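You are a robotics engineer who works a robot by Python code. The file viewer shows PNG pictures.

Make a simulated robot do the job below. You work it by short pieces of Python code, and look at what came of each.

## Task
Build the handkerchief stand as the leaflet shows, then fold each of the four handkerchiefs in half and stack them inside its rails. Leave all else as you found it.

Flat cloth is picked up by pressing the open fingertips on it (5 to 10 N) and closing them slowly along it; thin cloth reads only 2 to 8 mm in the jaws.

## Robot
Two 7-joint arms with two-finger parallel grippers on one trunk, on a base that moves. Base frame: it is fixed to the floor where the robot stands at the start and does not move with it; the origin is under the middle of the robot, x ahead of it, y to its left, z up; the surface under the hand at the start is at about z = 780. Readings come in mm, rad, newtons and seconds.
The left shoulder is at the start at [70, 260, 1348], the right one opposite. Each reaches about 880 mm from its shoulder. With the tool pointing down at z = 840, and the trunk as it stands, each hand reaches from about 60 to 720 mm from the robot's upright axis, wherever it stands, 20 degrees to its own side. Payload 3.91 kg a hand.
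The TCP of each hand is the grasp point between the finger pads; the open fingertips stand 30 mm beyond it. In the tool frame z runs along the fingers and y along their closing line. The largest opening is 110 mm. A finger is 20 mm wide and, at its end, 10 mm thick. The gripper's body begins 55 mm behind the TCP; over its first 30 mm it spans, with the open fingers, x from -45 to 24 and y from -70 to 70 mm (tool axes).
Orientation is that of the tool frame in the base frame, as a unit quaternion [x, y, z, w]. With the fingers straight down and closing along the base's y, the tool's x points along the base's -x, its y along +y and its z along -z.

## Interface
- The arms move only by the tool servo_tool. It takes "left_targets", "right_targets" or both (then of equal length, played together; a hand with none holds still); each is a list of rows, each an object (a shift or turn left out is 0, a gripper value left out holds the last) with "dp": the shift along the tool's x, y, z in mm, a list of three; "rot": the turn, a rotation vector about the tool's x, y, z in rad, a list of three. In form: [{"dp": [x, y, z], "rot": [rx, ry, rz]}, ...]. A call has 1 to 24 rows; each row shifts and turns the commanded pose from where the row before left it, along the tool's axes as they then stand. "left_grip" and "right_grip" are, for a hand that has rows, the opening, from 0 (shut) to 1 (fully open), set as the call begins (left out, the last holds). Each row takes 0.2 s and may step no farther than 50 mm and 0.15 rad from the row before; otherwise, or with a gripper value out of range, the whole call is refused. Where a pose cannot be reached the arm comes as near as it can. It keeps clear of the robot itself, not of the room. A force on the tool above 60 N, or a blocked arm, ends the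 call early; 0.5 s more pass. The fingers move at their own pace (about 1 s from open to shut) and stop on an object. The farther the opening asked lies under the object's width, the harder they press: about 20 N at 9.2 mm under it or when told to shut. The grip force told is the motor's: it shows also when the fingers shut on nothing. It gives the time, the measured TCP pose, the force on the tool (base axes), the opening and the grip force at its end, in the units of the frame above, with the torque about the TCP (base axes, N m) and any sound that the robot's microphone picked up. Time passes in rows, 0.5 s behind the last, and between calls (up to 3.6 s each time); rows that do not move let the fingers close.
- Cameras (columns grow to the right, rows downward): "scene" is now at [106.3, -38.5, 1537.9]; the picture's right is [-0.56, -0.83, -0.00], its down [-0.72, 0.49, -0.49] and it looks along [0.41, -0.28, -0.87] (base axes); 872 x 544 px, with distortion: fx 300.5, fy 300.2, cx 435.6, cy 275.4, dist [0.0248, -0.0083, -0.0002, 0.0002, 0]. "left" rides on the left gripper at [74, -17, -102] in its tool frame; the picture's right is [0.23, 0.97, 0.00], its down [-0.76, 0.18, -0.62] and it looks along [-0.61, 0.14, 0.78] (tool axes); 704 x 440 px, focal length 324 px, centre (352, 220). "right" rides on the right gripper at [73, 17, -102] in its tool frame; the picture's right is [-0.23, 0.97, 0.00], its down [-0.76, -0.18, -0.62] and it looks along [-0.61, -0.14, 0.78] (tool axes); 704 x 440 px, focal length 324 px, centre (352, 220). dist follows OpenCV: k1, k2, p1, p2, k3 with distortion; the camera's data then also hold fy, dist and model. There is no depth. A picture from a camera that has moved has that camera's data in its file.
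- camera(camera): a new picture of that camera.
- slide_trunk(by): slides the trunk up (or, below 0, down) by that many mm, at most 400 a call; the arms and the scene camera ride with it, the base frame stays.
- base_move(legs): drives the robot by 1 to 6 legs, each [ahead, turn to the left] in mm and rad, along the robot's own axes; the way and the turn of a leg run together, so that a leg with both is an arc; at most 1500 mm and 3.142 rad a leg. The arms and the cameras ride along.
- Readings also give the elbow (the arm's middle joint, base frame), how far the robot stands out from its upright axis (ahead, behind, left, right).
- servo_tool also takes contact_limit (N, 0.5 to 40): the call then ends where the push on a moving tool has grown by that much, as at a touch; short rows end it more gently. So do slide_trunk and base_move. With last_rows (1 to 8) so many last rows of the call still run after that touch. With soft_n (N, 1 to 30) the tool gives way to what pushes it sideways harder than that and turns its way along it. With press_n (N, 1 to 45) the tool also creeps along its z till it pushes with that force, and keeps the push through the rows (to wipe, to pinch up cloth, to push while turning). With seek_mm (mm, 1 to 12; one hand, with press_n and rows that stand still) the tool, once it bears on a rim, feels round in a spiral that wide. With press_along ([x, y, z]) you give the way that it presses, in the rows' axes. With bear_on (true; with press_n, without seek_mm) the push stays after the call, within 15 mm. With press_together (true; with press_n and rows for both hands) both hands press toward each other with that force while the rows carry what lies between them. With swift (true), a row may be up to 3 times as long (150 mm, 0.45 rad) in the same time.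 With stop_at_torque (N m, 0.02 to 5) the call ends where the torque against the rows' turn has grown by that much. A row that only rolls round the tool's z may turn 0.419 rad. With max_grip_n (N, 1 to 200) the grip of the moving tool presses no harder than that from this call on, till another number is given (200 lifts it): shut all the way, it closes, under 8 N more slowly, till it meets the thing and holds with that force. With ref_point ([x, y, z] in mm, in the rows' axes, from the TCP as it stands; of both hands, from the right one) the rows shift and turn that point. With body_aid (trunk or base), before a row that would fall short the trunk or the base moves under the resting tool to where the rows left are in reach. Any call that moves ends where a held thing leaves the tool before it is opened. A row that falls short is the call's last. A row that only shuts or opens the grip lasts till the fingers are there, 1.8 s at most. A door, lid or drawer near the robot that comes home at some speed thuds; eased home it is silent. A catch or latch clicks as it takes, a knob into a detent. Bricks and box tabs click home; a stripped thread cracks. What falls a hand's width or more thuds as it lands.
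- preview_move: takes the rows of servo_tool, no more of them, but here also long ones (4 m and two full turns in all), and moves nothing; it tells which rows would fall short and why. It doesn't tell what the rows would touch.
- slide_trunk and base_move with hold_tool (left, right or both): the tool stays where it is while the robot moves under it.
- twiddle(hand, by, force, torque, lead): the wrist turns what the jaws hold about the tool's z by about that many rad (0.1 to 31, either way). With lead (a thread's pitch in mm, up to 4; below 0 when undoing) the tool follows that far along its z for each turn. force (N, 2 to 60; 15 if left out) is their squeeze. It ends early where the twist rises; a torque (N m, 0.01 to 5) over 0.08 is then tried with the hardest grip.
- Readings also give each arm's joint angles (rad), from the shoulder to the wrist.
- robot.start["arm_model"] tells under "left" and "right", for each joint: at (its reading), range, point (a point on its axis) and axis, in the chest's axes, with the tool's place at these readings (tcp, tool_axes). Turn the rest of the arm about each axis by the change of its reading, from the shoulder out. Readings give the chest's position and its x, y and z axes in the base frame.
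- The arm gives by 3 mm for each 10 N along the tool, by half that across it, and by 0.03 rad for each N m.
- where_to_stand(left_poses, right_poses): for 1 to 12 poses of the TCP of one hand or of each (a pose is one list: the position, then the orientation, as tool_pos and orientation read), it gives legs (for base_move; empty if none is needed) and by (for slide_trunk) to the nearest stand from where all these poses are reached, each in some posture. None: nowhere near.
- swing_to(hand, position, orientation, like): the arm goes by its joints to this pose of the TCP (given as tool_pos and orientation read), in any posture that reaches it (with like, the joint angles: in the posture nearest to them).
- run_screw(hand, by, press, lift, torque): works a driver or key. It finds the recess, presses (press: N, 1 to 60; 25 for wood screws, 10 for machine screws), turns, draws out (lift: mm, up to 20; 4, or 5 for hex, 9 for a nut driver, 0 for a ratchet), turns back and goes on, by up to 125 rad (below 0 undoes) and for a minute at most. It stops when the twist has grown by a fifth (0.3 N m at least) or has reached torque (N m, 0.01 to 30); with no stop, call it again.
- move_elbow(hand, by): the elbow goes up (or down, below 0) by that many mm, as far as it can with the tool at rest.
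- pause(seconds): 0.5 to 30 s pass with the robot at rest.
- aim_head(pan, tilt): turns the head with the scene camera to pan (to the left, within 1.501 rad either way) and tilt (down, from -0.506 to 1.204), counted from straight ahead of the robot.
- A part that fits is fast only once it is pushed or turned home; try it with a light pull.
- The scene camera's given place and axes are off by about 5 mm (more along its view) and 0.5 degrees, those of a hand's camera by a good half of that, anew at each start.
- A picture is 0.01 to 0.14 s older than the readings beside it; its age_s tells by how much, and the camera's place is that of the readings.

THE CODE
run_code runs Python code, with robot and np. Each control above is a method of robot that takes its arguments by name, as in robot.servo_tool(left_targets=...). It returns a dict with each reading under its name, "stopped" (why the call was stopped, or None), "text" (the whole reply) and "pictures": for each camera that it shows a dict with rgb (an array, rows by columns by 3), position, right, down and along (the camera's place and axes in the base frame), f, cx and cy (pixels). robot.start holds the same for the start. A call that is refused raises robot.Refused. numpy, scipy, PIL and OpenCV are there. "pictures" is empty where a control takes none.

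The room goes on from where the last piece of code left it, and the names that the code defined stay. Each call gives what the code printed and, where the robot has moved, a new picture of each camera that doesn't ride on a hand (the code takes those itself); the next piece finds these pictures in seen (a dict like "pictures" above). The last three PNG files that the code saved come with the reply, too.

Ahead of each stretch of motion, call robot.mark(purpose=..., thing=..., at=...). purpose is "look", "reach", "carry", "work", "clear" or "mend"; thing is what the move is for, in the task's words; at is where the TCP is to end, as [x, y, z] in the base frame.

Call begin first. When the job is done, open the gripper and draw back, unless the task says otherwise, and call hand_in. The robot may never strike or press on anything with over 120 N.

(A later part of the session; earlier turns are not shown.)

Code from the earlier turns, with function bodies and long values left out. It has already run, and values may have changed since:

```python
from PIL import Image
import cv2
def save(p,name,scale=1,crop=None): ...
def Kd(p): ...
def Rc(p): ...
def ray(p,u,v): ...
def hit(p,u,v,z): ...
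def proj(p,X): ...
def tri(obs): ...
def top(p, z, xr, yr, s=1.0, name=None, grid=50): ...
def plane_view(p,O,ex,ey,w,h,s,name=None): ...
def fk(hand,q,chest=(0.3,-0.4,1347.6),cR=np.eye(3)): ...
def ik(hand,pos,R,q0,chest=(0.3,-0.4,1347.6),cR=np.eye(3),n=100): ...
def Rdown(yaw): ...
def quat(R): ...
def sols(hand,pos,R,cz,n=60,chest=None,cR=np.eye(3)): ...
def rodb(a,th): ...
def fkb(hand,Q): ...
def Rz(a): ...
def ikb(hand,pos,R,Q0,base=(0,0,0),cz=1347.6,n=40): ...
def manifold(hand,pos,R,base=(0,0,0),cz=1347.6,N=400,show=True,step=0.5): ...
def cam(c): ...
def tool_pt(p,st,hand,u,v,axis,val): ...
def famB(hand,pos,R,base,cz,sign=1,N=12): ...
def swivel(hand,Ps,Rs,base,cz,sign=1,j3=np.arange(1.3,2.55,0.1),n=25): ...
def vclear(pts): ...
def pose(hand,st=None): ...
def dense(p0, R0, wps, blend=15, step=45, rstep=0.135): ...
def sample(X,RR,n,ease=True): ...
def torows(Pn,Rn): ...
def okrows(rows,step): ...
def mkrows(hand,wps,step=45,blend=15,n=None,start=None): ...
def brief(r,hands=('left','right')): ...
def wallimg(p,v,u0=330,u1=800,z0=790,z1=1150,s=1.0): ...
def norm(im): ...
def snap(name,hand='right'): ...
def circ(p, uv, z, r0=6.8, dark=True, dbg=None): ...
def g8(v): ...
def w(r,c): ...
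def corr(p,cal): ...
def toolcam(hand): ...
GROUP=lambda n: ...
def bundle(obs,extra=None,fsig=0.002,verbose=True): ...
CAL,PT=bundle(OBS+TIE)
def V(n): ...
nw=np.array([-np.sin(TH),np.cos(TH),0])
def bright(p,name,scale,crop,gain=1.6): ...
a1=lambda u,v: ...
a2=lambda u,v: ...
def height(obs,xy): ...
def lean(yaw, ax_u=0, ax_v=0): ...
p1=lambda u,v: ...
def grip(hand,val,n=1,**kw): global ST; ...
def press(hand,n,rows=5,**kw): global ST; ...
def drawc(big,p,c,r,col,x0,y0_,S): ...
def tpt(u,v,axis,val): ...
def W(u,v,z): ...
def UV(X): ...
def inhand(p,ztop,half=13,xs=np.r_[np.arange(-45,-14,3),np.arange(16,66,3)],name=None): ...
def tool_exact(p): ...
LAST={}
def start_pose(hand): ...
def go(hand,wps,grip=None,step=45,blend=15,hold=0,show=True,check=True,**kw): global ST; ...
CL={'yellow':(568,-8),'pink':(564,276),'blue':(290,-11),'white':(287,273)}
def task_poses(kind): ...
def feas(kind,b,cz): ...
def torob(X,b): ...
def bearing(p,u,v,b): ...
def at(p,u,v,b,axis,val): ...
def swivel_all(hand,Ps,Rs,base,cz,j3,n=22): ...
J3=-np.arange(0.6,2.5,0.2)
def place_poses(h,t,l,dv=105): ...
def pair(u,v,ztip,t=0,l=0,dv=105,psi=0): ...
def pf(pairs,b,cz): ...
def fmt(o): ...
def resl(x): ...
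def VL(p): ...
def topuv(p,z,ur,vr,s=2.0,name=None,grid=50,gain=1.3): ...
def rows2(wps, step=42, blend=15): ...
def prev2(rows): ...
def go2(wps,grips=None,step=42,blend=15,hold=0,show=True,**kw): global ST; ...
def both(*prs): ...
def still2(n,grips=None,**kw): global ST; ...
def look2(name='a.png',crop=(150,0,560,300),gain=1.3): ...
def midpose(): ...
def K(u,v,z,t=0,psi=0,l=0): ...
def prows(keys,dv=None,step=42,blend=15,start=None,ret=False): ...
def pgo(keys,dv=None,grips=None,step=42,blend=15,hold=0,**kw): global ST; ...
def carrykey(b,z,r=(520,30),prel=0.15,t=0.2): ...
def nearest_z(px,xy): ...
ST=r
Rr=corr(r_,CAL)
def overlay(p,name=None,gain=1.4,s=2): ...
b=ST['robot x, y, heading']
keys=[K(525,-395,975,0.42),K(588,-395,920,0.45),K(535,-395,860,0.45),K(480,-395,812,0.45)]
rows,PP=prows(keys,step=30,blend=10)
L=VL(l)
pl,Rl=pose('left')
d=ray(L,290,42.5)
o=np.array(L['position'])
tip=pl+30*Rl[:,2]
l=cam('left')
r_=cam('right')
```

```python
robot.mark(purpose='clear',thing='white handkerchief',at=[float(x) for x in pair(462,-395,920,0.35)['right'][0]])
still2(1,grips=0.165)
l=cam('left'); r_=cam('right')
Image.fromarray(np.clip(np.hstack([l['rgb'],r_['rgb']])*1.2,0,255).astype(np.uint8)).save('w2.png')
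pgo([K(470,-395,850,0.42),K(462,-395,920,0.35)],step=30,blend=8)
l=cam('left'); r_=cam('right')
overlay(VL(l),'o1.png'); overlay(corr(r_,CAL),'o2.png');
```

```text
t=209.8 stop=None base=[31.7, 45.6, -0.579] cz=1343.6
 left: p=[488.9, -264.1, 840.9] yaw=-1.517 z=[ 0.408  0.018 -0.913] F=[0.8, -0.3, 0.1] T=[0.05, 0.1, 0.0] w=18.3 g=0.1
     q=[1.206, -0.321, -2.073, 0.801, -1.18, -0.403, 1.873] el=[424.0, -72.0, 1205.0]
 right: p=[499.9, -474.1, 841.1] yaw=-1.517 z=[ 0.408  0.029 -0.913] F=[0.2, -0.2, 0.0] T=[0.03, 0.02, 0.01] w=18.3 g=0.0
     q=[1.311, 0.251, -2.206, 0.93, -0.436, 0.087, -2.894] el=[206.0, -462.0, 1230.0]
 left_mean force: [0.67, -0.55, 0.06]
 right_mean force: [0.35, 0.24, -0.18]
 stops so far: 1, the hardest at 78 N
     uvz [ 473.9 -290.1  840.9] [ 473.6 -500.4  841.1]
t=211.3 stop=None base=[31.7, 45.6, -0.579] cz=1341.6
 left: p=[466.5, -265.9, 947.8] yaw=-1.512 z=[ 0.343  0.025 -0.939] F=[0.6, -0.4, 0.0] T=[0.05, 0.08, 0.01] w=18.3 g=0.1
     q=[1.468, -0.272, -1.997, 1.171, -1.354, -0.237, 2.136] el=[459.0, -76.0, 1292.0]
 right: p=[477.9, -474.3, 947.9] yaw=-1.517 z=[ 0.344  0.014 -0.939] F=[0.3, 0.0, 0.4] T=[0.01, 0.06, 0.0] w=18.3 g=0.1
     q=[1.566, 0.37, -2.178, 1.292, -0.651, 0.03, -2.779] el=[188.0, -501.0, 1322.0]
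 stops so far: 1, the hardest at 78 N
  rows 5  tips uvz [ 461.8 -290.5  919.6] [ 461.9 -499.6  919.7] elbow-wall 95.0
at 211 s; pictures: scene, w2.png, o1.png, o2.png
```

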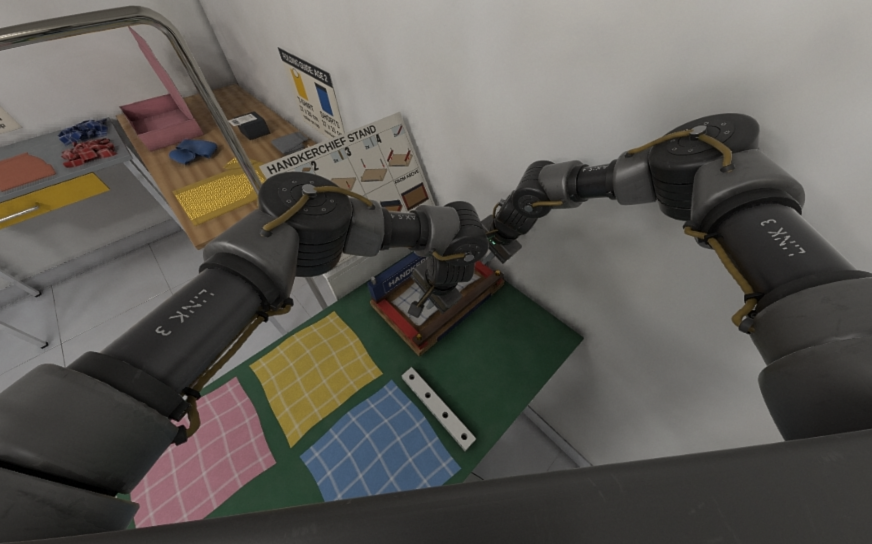

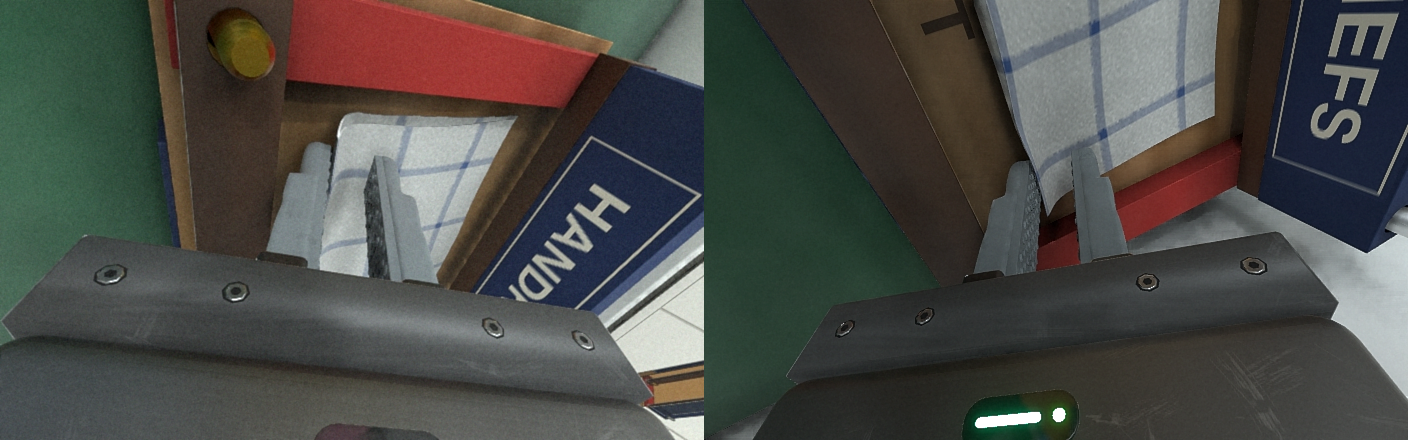

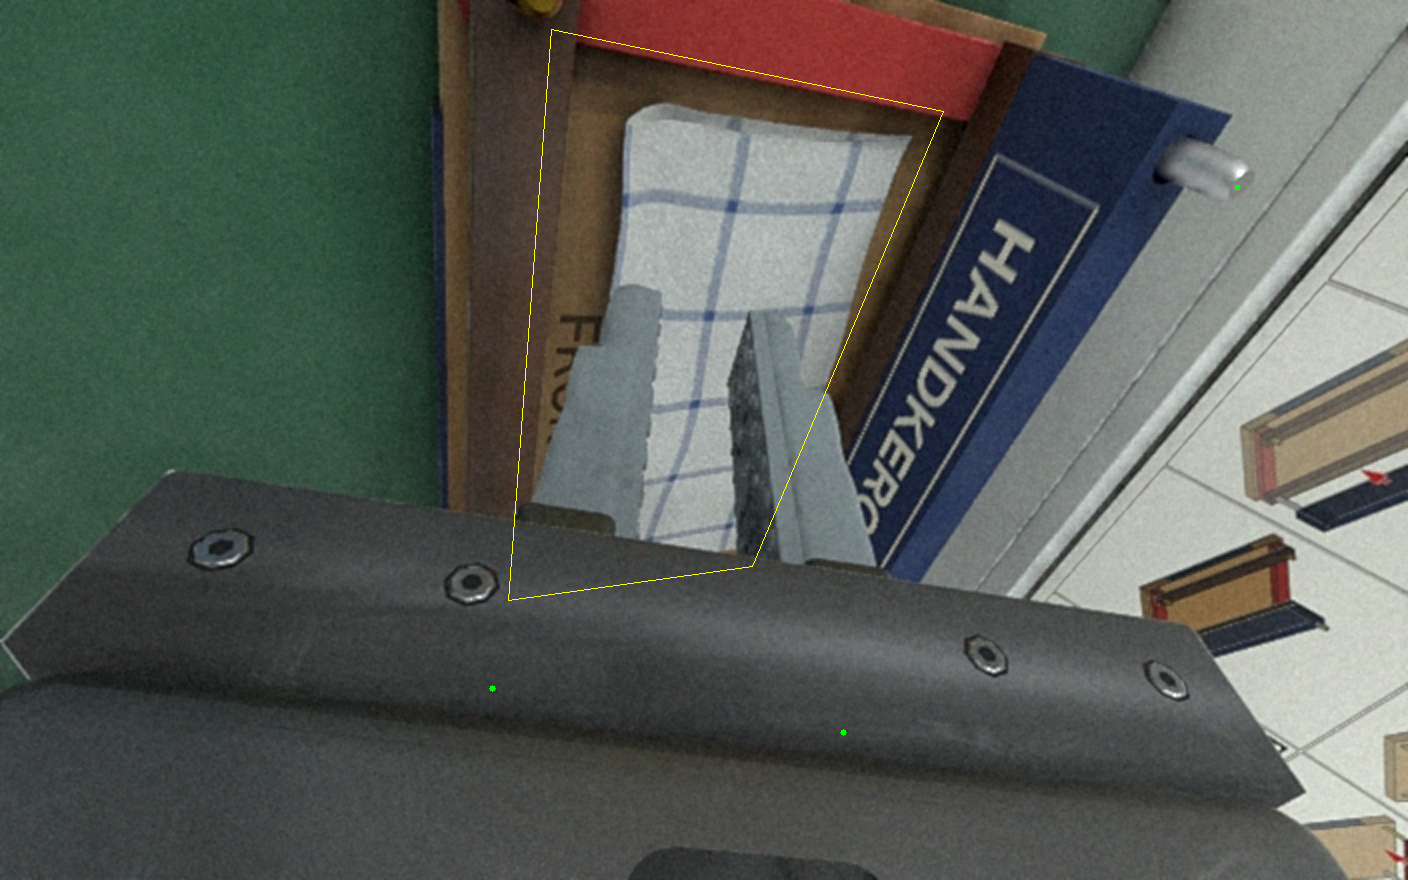

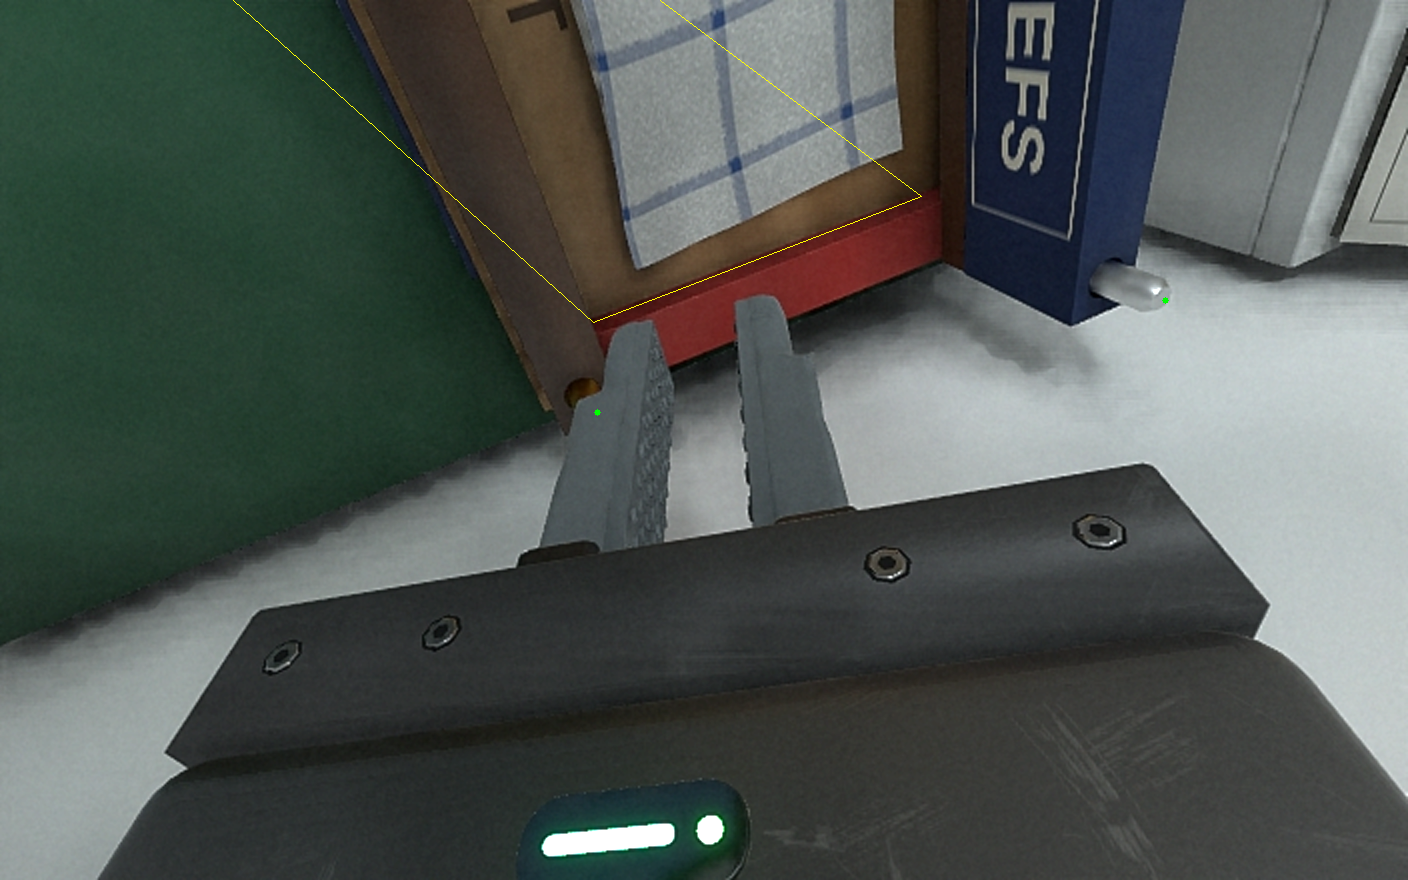

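```python
L=VL(l); Rr=corr(r_,CAL)
a=topuv(L,807,(420,640),(-570,-220),2.5,None,25); b_=topuv(Rr,807,(420,640),(-570,-220),2.5,None,25)
Image.fromarray(np.vstack([a,b_])).save('t.png')
s=cam('scene'); topuv(s,781,(130,740),(-200,440),1.6,'t2.png',50)
print(CL)
B=ST['robot x, y, heading']
for nm,(u,v) in (('yellow',(570,0)),('blue',(293,-4)),('pink',(568,283))):
    for hd in (-0.579,-0.4,-0.25,-0.1,0.1,0.25,0.38,0.5):
        o=pf([pair(u,v,781),pair(u,v,880),pair(u,v,950),pair(u,v,990,0.2)],(B[0],B[1],hd),1342)
        print(nm,hd,fmt(o[0]),'|',fmt(o[1]))
```

```text
{'yellow': (568, -8), 'pink': (564, 276), 'blue': (290, -11), 'white': (287, 273)}
yellow -0.579  0.57  0.39  0.37  0.17 |   --    --    --    -- 
yellow -0.4  0.54  0.37  0.37  0.33 |   --    --    --   0.17
yellow -0.25  0.50  0.37  0.37  0.37 |  0.16  0.20  0.24  0.34
yellow -0.1  0.47  0.37  0.37  0.37 |  0.36  0.37  0.37  0.37
yellow 0.1  0.33  0.34  0.36  0.37 |  0.48  0.37  0.37  0.37
yellow 0.25  0.13  0.17  0.19  0.26 |  0.52  0.38  0.37  0.37
yellow 0.38   --    --    --   0.13 |  0.55  0.38  0.37  0.35
yellow 0.5   --    --    --    --  |  0.57  0.39  0.37  0.24
blue -0.579  0.22   --    --    --  |  0.23  0.20  0.15  0.10
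blue -0.4  0.26  0.02   --    --  |  0.31  0.24  0.26  0.12
blue -0.25  0.30  0.11   --    --  |  0.37  0.35  0.20  0.01
blue -0.1  0.32  0.21  0.05   --  |  0.37  0.25  0.09   -- 
blue 0.1  0.34  0.24  0.18  0.01 |  0.37  0.12   --    -- 
blue 0.25  0.24  0.14  0.17   --  |  0.36  0.02   --    -- 
blue 0.38  0.17  0.14  0.09   --  |  0.30   --    --    -- 
blue 0.5  0.16  0.07  0.01   --  |  0.26   --    --    -- 
pink -0.579  0.83  0.59  0.46  0.27 |   --    --    --    -- 
pink -0.4  0.72  0.50  0.28  0.32 |   --    --    --    -- 
pink -0.25  0.60  0.45  0.36  0.32 |   --    --    --    -- 
pink -0.1  0.57  0.42  0.37  0.37 |   --    --    --    -- 
pink 0.1  0.54  0.40  0.37  0.37 |   --    --    --   0.07
pink 0.25  0.49  0.38  0.37  0.40 |  0.15  0.19  0.22  0.24
pink 0.38  0.40  0.37  0.37  0.42 |  0.32  0.35  0.37  0.35
pink 0.5   --   0.28  0.34  0.43 |  0.46  0.37  0.37  0.37
at 211 s; pictures: t.png, t2.png
```

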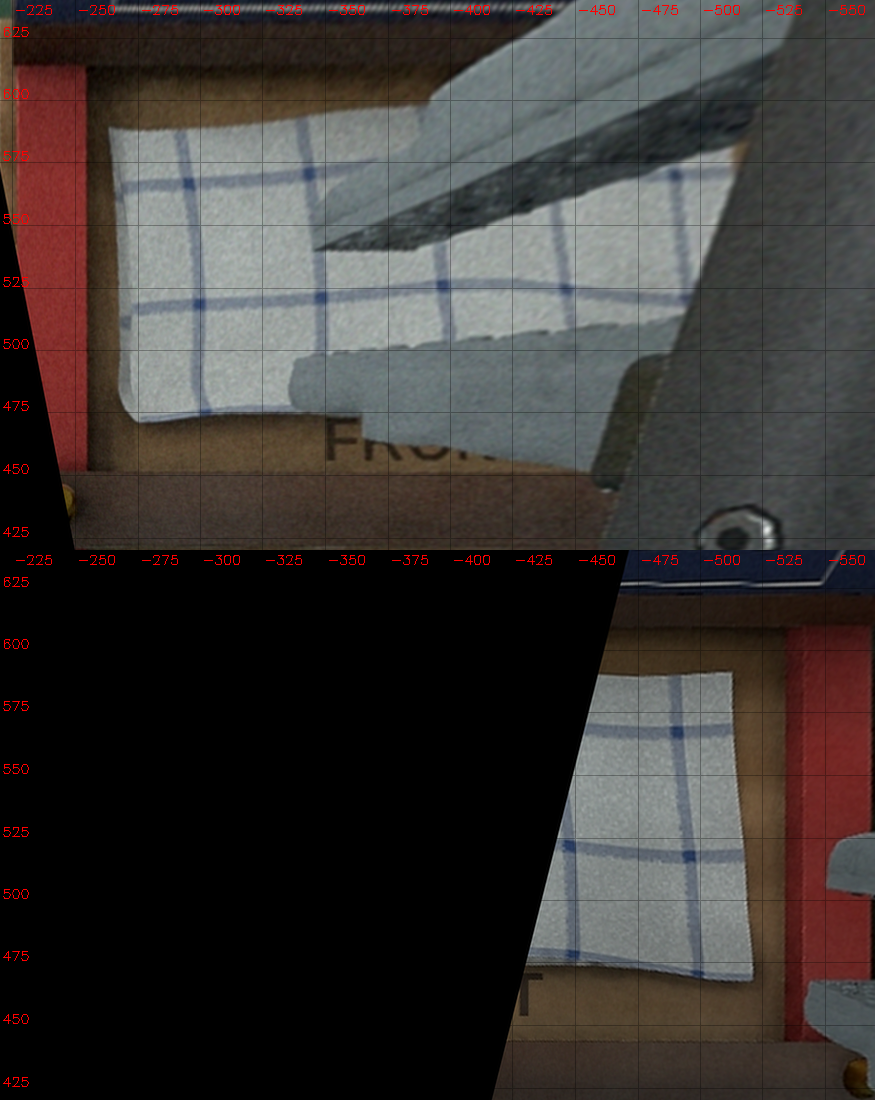

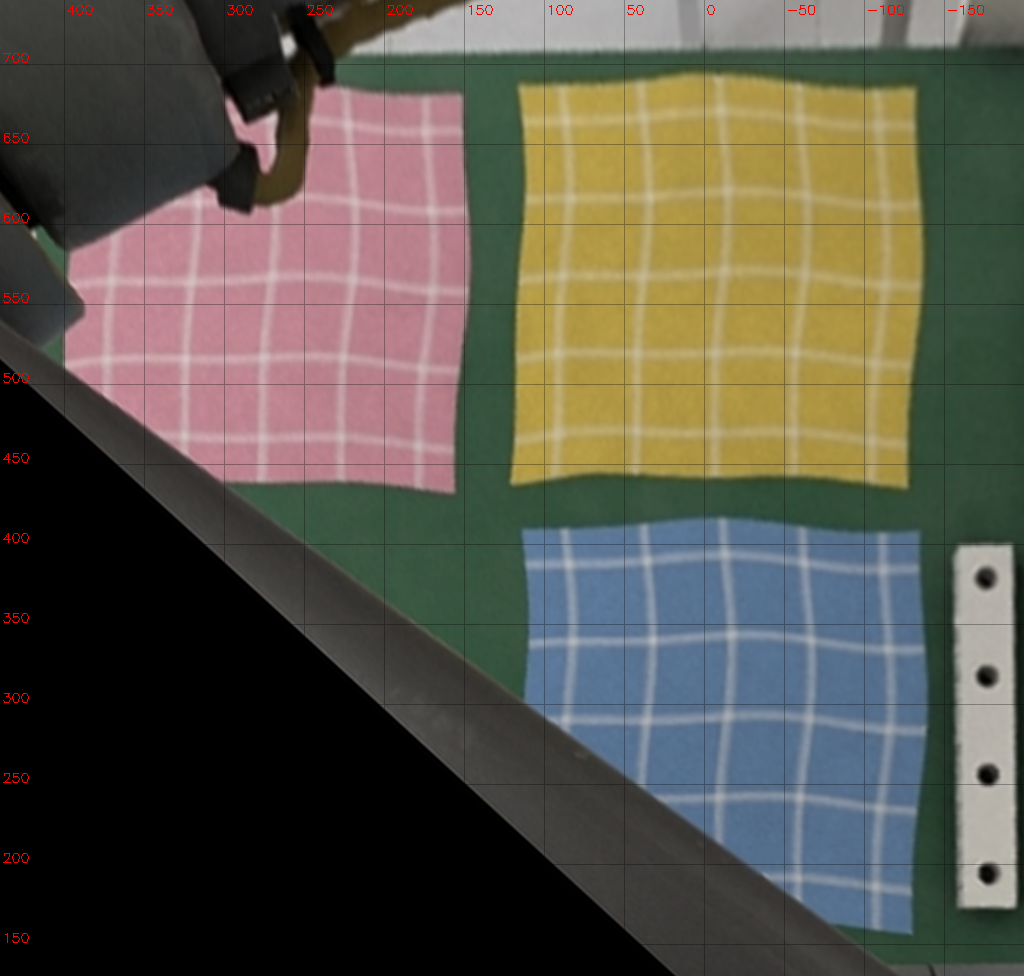

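```python
def relkey(u,v,z,hd,t=0):
    # the key which, after turning the base to heading hd, lies at (u,v)
    B=ST['robot x, y, heading']; d=B[2]-hd; c=np.array([B[0],B[1],0])
    X=c+Rz(d)@(W(u,v,0)-c); uu,vv,_=UV(X); return K(uu,vv,z,t,d)
def turn_to(hd):
    global ST
    ST=robot.base_move(legs=[[0,float(hd-ST['robot x, y, heading'][2])]]); LAST.clear(); brief(ST)
    print('  tips',*[UV(pose(h)[0]+30*pose(h)[1][:,2]).round(1) for h in ('left','right')],'elbow-wall',(np.array(ST['right_elbow'])@nw+605).round())
    assert not ST['stopped']
robot.mark(purpose='reach',thing='yellow handkerchief',at=[float(x) for x in pair(570,0,781,dv=106)['right'][0]])
pgo([relkey(570,0,900,-0.08)],dv=106,grips=0.36)
turn_to(-0.08)
def tops(u,v,name='t.png',z=781):
    l=cam('left'); r_=cam('right'); L=VL(l); Rr=corr(r_,CAL)
    u=round(u/25)*25; v=round(v/25)*25
    a=topuv(L,z,(u-160,u+160),(v-160,v+160),2.6,None,25); b_=topuv(Rr,z,(u-160,u+160),(v-160,v+160),2.6,None,25)
    Image.fromarray(np.hstack([a,b_])).save(name); return L,Rr
L,Rr=tops(570,0)
```

```text
t=212.9 stop=None base=[31.7, 45.6, -0.579] cz=1342.8
 left: p=[542.1, -129.1, 930.3] yaw=-2.020 z=[ 0.002  0.004 -1.   ] F=[-0.3, -0.4, 0.3] T=[0.06, -0.05, 0.0] w=39.3 g=0.0
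     q=[1.525, 0.232, -2.065, 1.531, -1.07, -0.026, 1.438] el=[580.0, 71.0, 1311.0]
 right: p=[450.7, -319.3, 928.9] yaw=-2.015 z=[ 0.    -0.004 -1.   ] F=[0.0, 0.3, 0.0] T=[-0.01, 0.01, 0.0] w=39.3 g=0.0
     q=[1.496, 0.07, -2.035, 1.293, -1.1, 0.047, -2.028] el=[263.0, -415.0, 1300.0]
 stops so far: 1, the hardest at 78 N
  rows 6  tips uvz [ 534.4 -158.1  900.3] [ 432.8 -343.3  898.9] elbow-wall 176.0
t=214.8 stop=None base=[30.8, 45.3, -0.091] cz=1342.8
 left: p=[565.6, 133.1, 930.0] yaw=-1.523 z=[-0.     0.003 -1.   ] F=[0.1, -0.4, -0.2] T=[0.06, 0.01, 0.0] w=39.3 g=0.0
     q=[1.524, 0.234, -2.063, 1.529, -1.07, -0.026, 1.438] el=[503.0, 328.0, 1311.0]
 right: p=[575.3, -77.8, 928.4] yaw=-1.523 z=[ 0.002 -0.004 -1.   ] F=[-0.2, -0.4, -0.5] T=[0.05, -0.02, -0.01] w=39.3 g=0.1
     q=[1.496, 0.068, -2.037, 1.288, -1.1, 0.049, -2.028] el=[455.0, -249.0, 1300.0]
 stops so far: 1, the hardest at 78 N
  tips [572.  102.5 900. ] [ 570.3 -108.9  898.4] elbow-wall 332.0
at 215 s; pictures: scene, t.png
```

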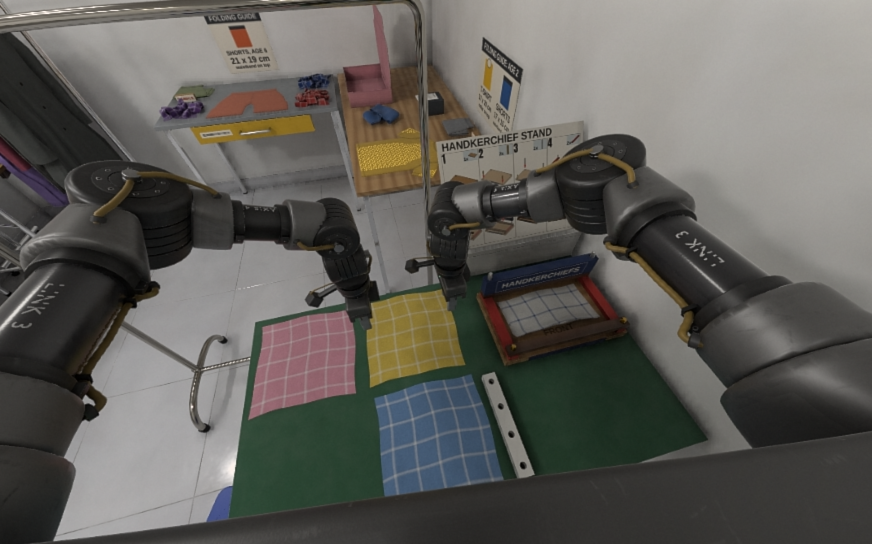

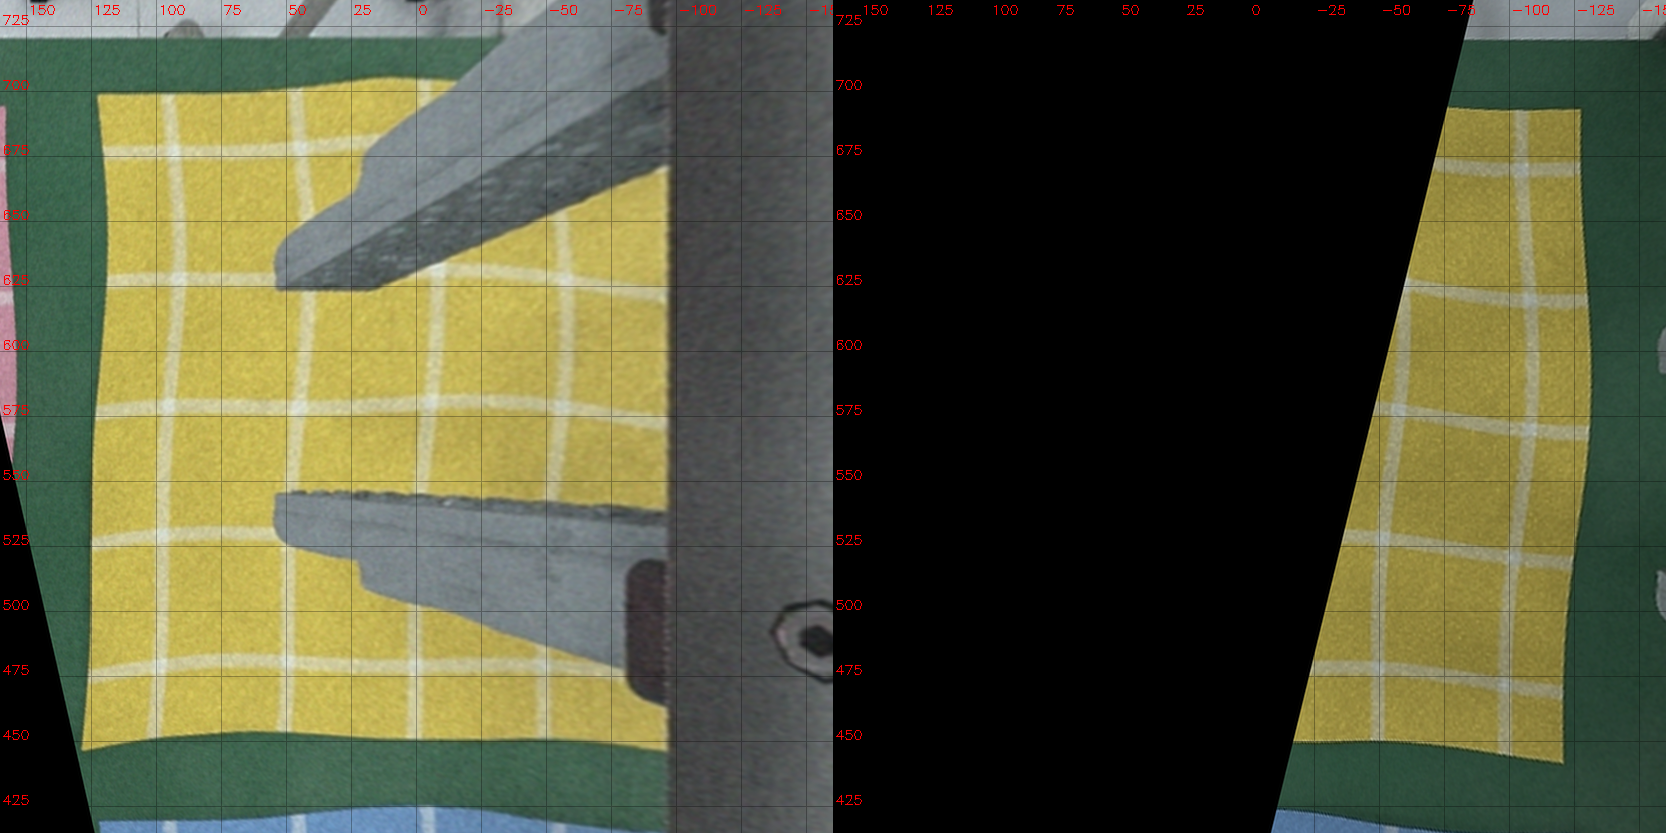

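```python
def descend(ul,vl,ur,vr):
    psi=-np.arctan2(ul-ur,vl-vr); u,v=(ul+ur)/2,(vl+vr)/2; dv=np.hypot(ul-ur,vl-vr)/2
    pgo([K(u,v,815,0,psi),K(u,v,783,0,psi)],dv=dv,step=34,blend=6)
    still2(5,press_n=7); return u,v,psi
PK=descend(574,102.5,567.8,-109.5)
look2('w0.png');
```

```text
t=216.3 stop=None base=[30.8, 45.3, -0.093] cz=1342.5
 left: p=[567.0, 133.7, 813.3] yaw=-1.551 z=[ 0.001  0.004 -1.   ] F=[0.5, -0.4, 0.4] T=[0.06, 0.08, -0.01] w=39.3 g=0.0
     q=[1.306, 0.145, -2.161, 1.225, -0.899, -0.052, 1.251] el=[488.0, 298.0, 1227.0]
 right: p=[572.1, -78.6, 813.3] yaw=-1.540 z=[-0.001 -0.004 -1.   ] F=[0.3, 0.3, -0.2] T=[-0.04, 0.05, 0.0] w=39.3 g=0.0
     q=[1.274, -0.026, -2.147, 0.969, -0.944, 0.051, -2.162] el=[437.0, -214.0, 1216.0]
 stops so far: 1, the hardest at 78 N
  rows 5  tips uvz [573.4 103.  783.3] [ 567.  -109.5  783.3] elbow-wall 368.0
t=217.5 stop=None base=[30.8, 45.3, -0.093] cz=1342.5
 left: p=[567.4, 133.7, 811.4] yaw=-1.551 z=[ 0.001  0.004 -1.   ] F=[0.1, 0.3, 7.1] T=[0.09, 0.13, -0.03] w=39.3 g=0.0
     q=[1.3, 0.141, -2.162, 1.208, -0.897, -0.049, 1.244] el=[487.0, 296.0, 1225.0]
 right: p=[572.6, -78.5, 810.6] yaw=-1.540 z=[ 0.    -0.006 -1.   ] F=[-0.3, -0.1, 6.7] T=[-0.02, 0.13, 0.01] w=39.3 g=0.1
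     q=[1.267, -0.035, -2.154, 0.944, -0.939, 0.059, -2.173] el=[436.0, -211.0, 1213.0]
 left_mean force: [0.06, 0.12, 4.79]
 right_mean force: [-0.14, 0.17, 4.34]
 stops so far: 1, the hardest at 78 N
     uvz [573.8 102.9 811.4] [ 567.5 -109.3  810.6]
at 218 s; pictures: scene, w0.png
```

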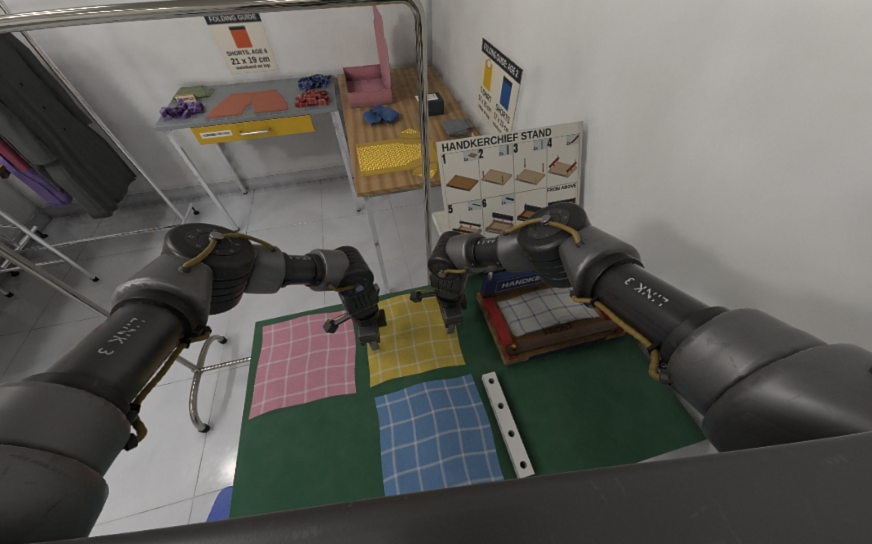

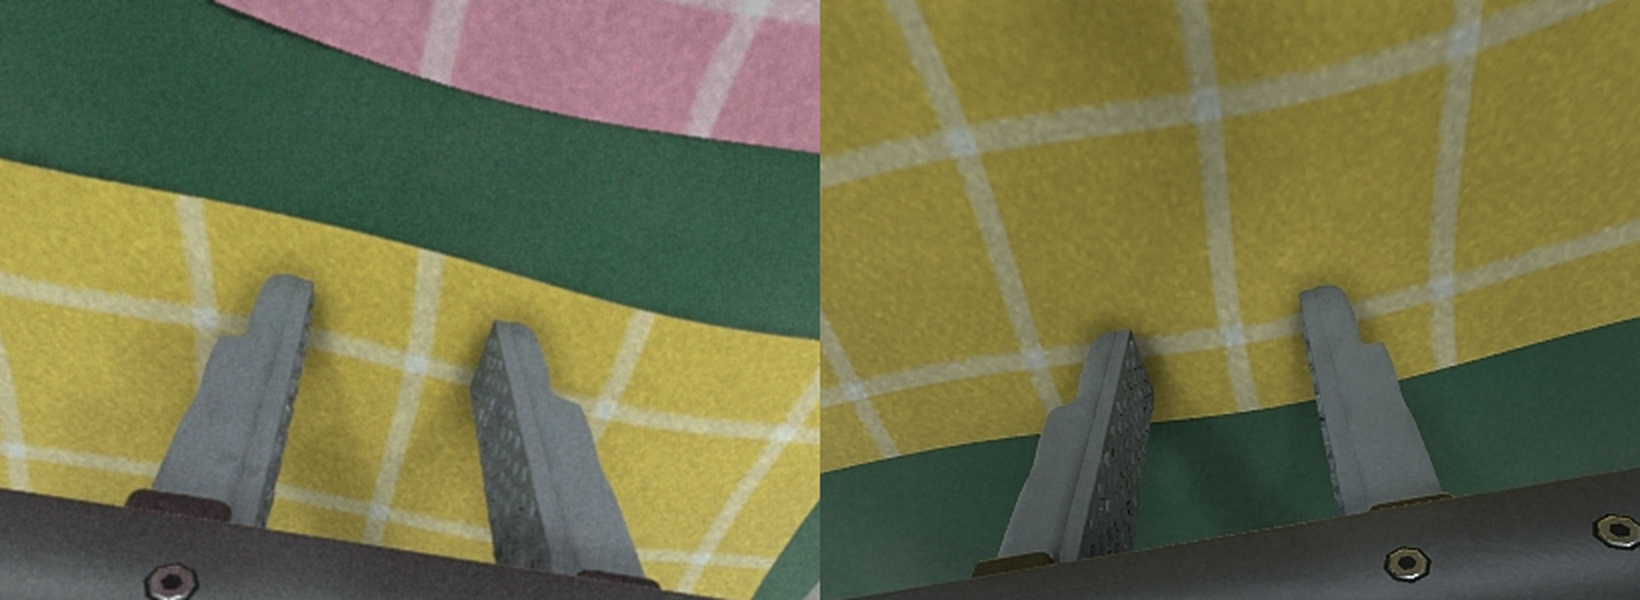

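```python
def pinch():
    still2(8,grips=0.0,press_n=7,max_grip_n=7); look2('w1.png')
    w=[ST[h+'_width'] for h in ('left','right')]; assert all(1.2<x<8 for x in w),w
pinch()
u0,v0,psi0=PK
robot.mark(purpose='work',thing='yellow handkerchief (fold in half)',at=[float(x) for x in pair(u0,v0,985,0.2)['right'][0]])
pgo([K(u0,v0,905,0,psi0),K(u0-8,v0,988,0.2,0.05)],step=30,blend=10)
def hands(name='w2.png',g=1.25):
    l=cam('left'); r_=cam('right'); Image.fromarray(np.clip(np.hstack([l['rgb'],r_['rgb']])*g,0,255).astype(np.uint8)).save(name); return VL(l),corr(r_,CAL)
hands();
```

```text
t=222.1 stop=None base=[30.8, 45.3, -0.093] cz=1342.5
 left: p=[567.7, 133.3, 811.4] yaw=-1.545 z=[ 0.006  0.    -1.   ] F=[1.1, 0.3, 8.6] T=[0.04, 0.0, -0.01] w=2.3 g=8.4
     q=[1.299, 0.145, -2.155, 1.21, -0.897, -0.054, 1.246] el=[487.0, 297.0, 1224.0]
 right: p=[572.3, -78.1, 810.6] yaw=-1.545 z=[ 0.001 -0.001 -1.   ] F=[-1.1, 0.0, 6.5] T=[-0.03, 0.02, 0.0] w=2.3 g=5.8
     q=[1.265, -0.031, -2.15, 0.949, -0.937, 0.054, -2.166] el=[436.0, -212.0, 1213.0]
 left_mean force: [1.26, -0.18, 6.81]
 right_mean force: [-1.42, -0.02, 7.14]
 stops so far: 1, the hardest at 78 N
     uvz [574.1 102.5 811.4] [ 567.3 -108.9  810.6]
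t=224.5 stop=None base=[30.8, 45.3, -0.093] cz=1338.9
 left: p=[546.8, 132.4, 1014.1] yaw=-1.468 z=[ 0.192  0.02  -0.981] F=[0.2, -1.2, 0.2] T=[0.02, 0.03, -0.01] w=2.1 g=8.1
     q=[1.693, 0.267, -2.0, 1.883, -1.199, -0.197, 1.787] el=[502.0, 340.0, 1372.0]
 right: p=[568.0, -79.2, 1014.4] yaw=-1.464 z=[ 0.197  0.023 -0.98 ] F=[-0.1, 0.8, -0.4] T=[0.04, 0.01, 0.0] w=2.3 g=5.9
     q=[1.658, 0.188, -1.95, 1.67, -1.14, -0.141, -1.866] el=[450.0, -294.0, 1360.0]
 stops so far: 1, the hardest at 78 N
  rows 9  tips uvz [558.9 103.  984.7] [ 568.9 -109.4  985. ] elbow-wall 287.0
at 225 s; pictures: scene, w1.png, w2.png
```

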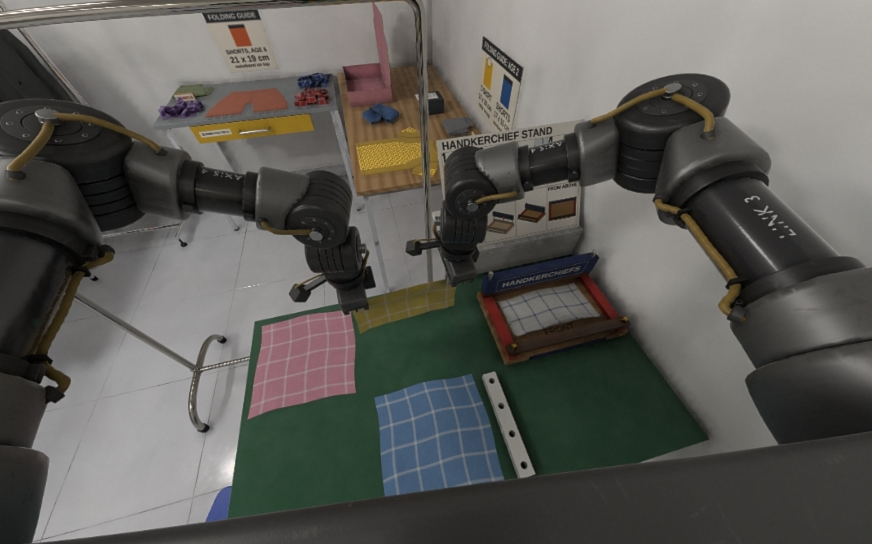

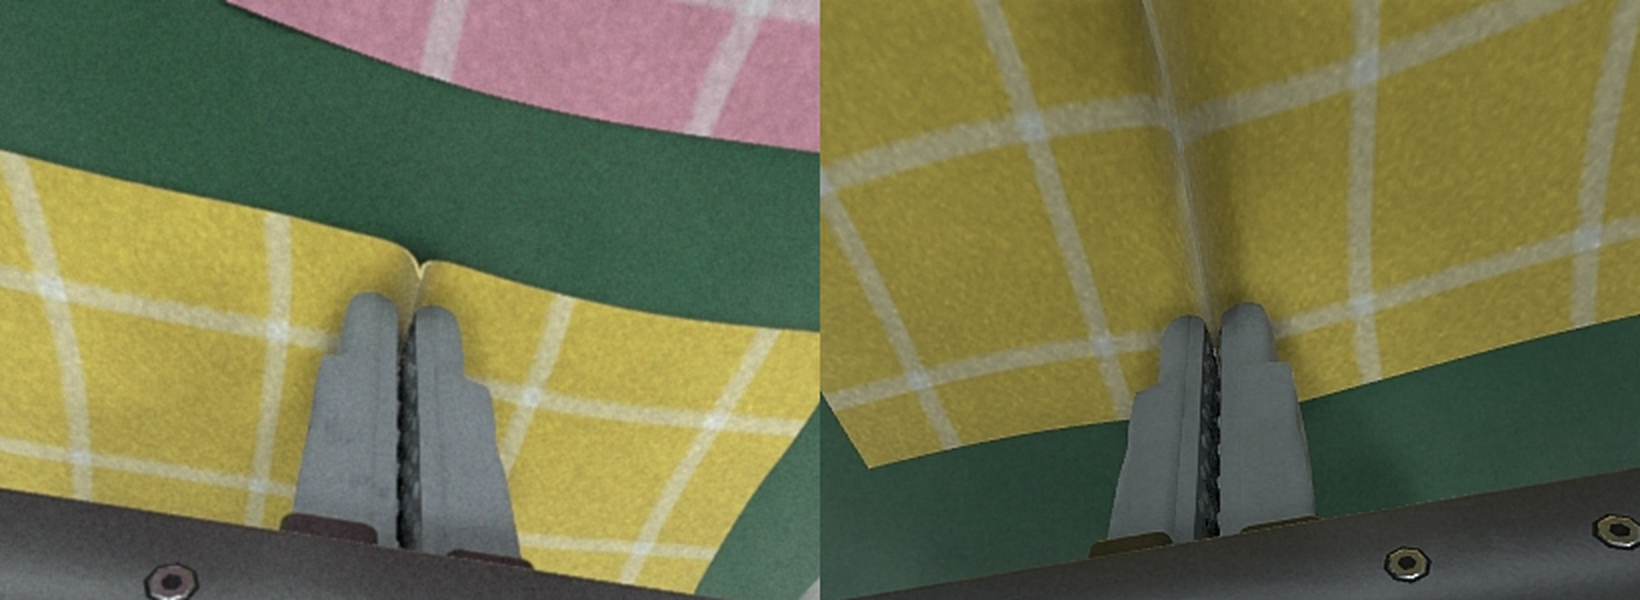

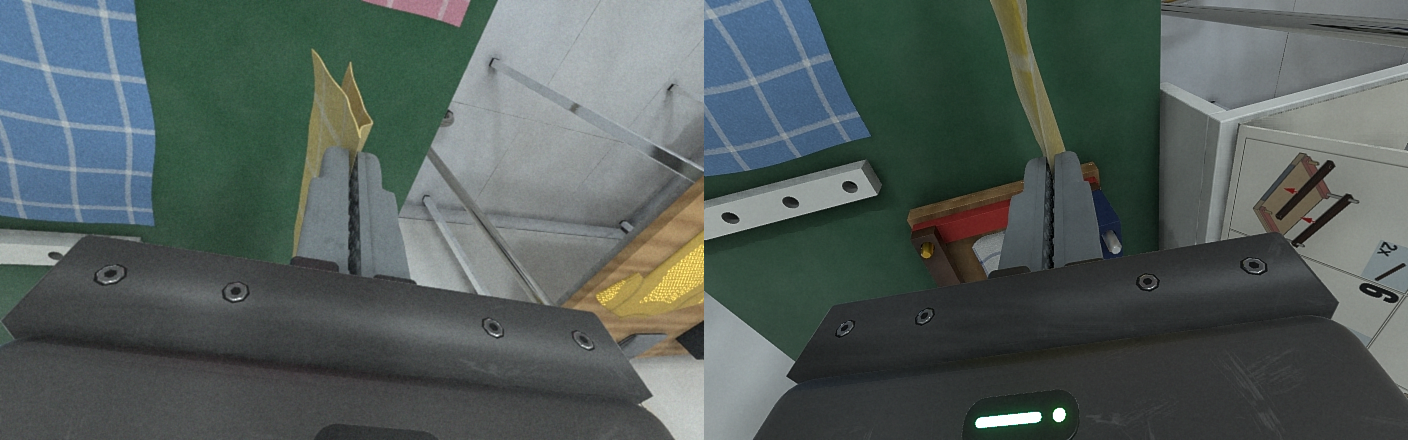

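```python
robot.mark(purpose='carry',thing='yellow handkerchief',at=[float(x) for x in pair(486,-395,816,0.42)['right'][0]])
e=torob(ST['right_elbow'],ST['robot x, y, heading']); ew=(np.array([31,45,0])+Rz(-0.6)@e)@nw+605; print('elbow-wall after',ew); assert ew>110
turn_to(-0.585)
pgo([K(530,-395,978,0.42),K(584,-395,932,0.45)],step=32,blend=14)
L,Rr=hands(); overlay(L,'o1.png'); overlay(Rr,'o2.png');
```

```text
elbow-wall after 137.93962328879417
t=226.8 stop=None base=[34.2, 49.1, -0.59] cz=1338.9
 left: p=[524.3, -124.1, 1014.1] yaw=-1.966 z=[ 0.179 -0.075 -0.981] F=[0.0, -0.6, 0.3] T=[0.01, 0.04, 0.0] w=2.1 g=7.9
     q=[1.693, 0.267, -2.0, 1.881, -1.199, -0.197, 1.785] el=[585.0, 80.0, 1371.0]
 right: p=[442.0, -319.6, 1014.0] yaw=-1.962 z=[ 0.185 -0.073 -0.98 ] F=[0.2, 0.8, -0.3] T=[-0.01, 0.0, 0.0] w=2.3 g=5.4
     q=[1.656, 0.187, -1.95, 1.669, -1.141, -0.141, -1.868] el=[237.0, -451.0, 1360.0]
 stops so far: 1, the hardest at 78 N
  tips [ 522.1 -154.7  984.7] [ 429.5 -345.5  984.6] elbow-wall 142.0
t=229.5 stop=None base=[34.2, 49.1, -0.59] cz=1339.2
 left: p=[586.5, -257.3, 959.4] yaw=-1.520 z=[ 0.432  0.022 -0.901] F=[0.9, -1.0, 0.4] T=[0.02, 0.14, 0.0] w=2.1 g=8.7
     q=[1.548, -0.195, -2.187, 1.035, -1.182, -0.14, 1.944] el=[486.0, -59.0, 1313.0]
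 right: p=[597.3, -468.9, 959.5] yaw=-1.515 z=[ 0.431  0.022 -0.902] F=[0.0, 0.3, -0.3] T=[0.07, 0.0, 0.02] w=2.3 g=5.7
     q=[1.459, 0.047, -2.157, 0.63, -0.632, 0.321, -2.908] el=[263.0, -409.0, 1280.0]
 stops so far: 1, the hardest at 78 N
  rows 10  tips uvz [ 584.7 -288.6  932.4] [ 584.1 -500.5  932.4] elbow-wall 182.0
at 230 s; pictures: scene, w2.png, o1.png, o2.png
```

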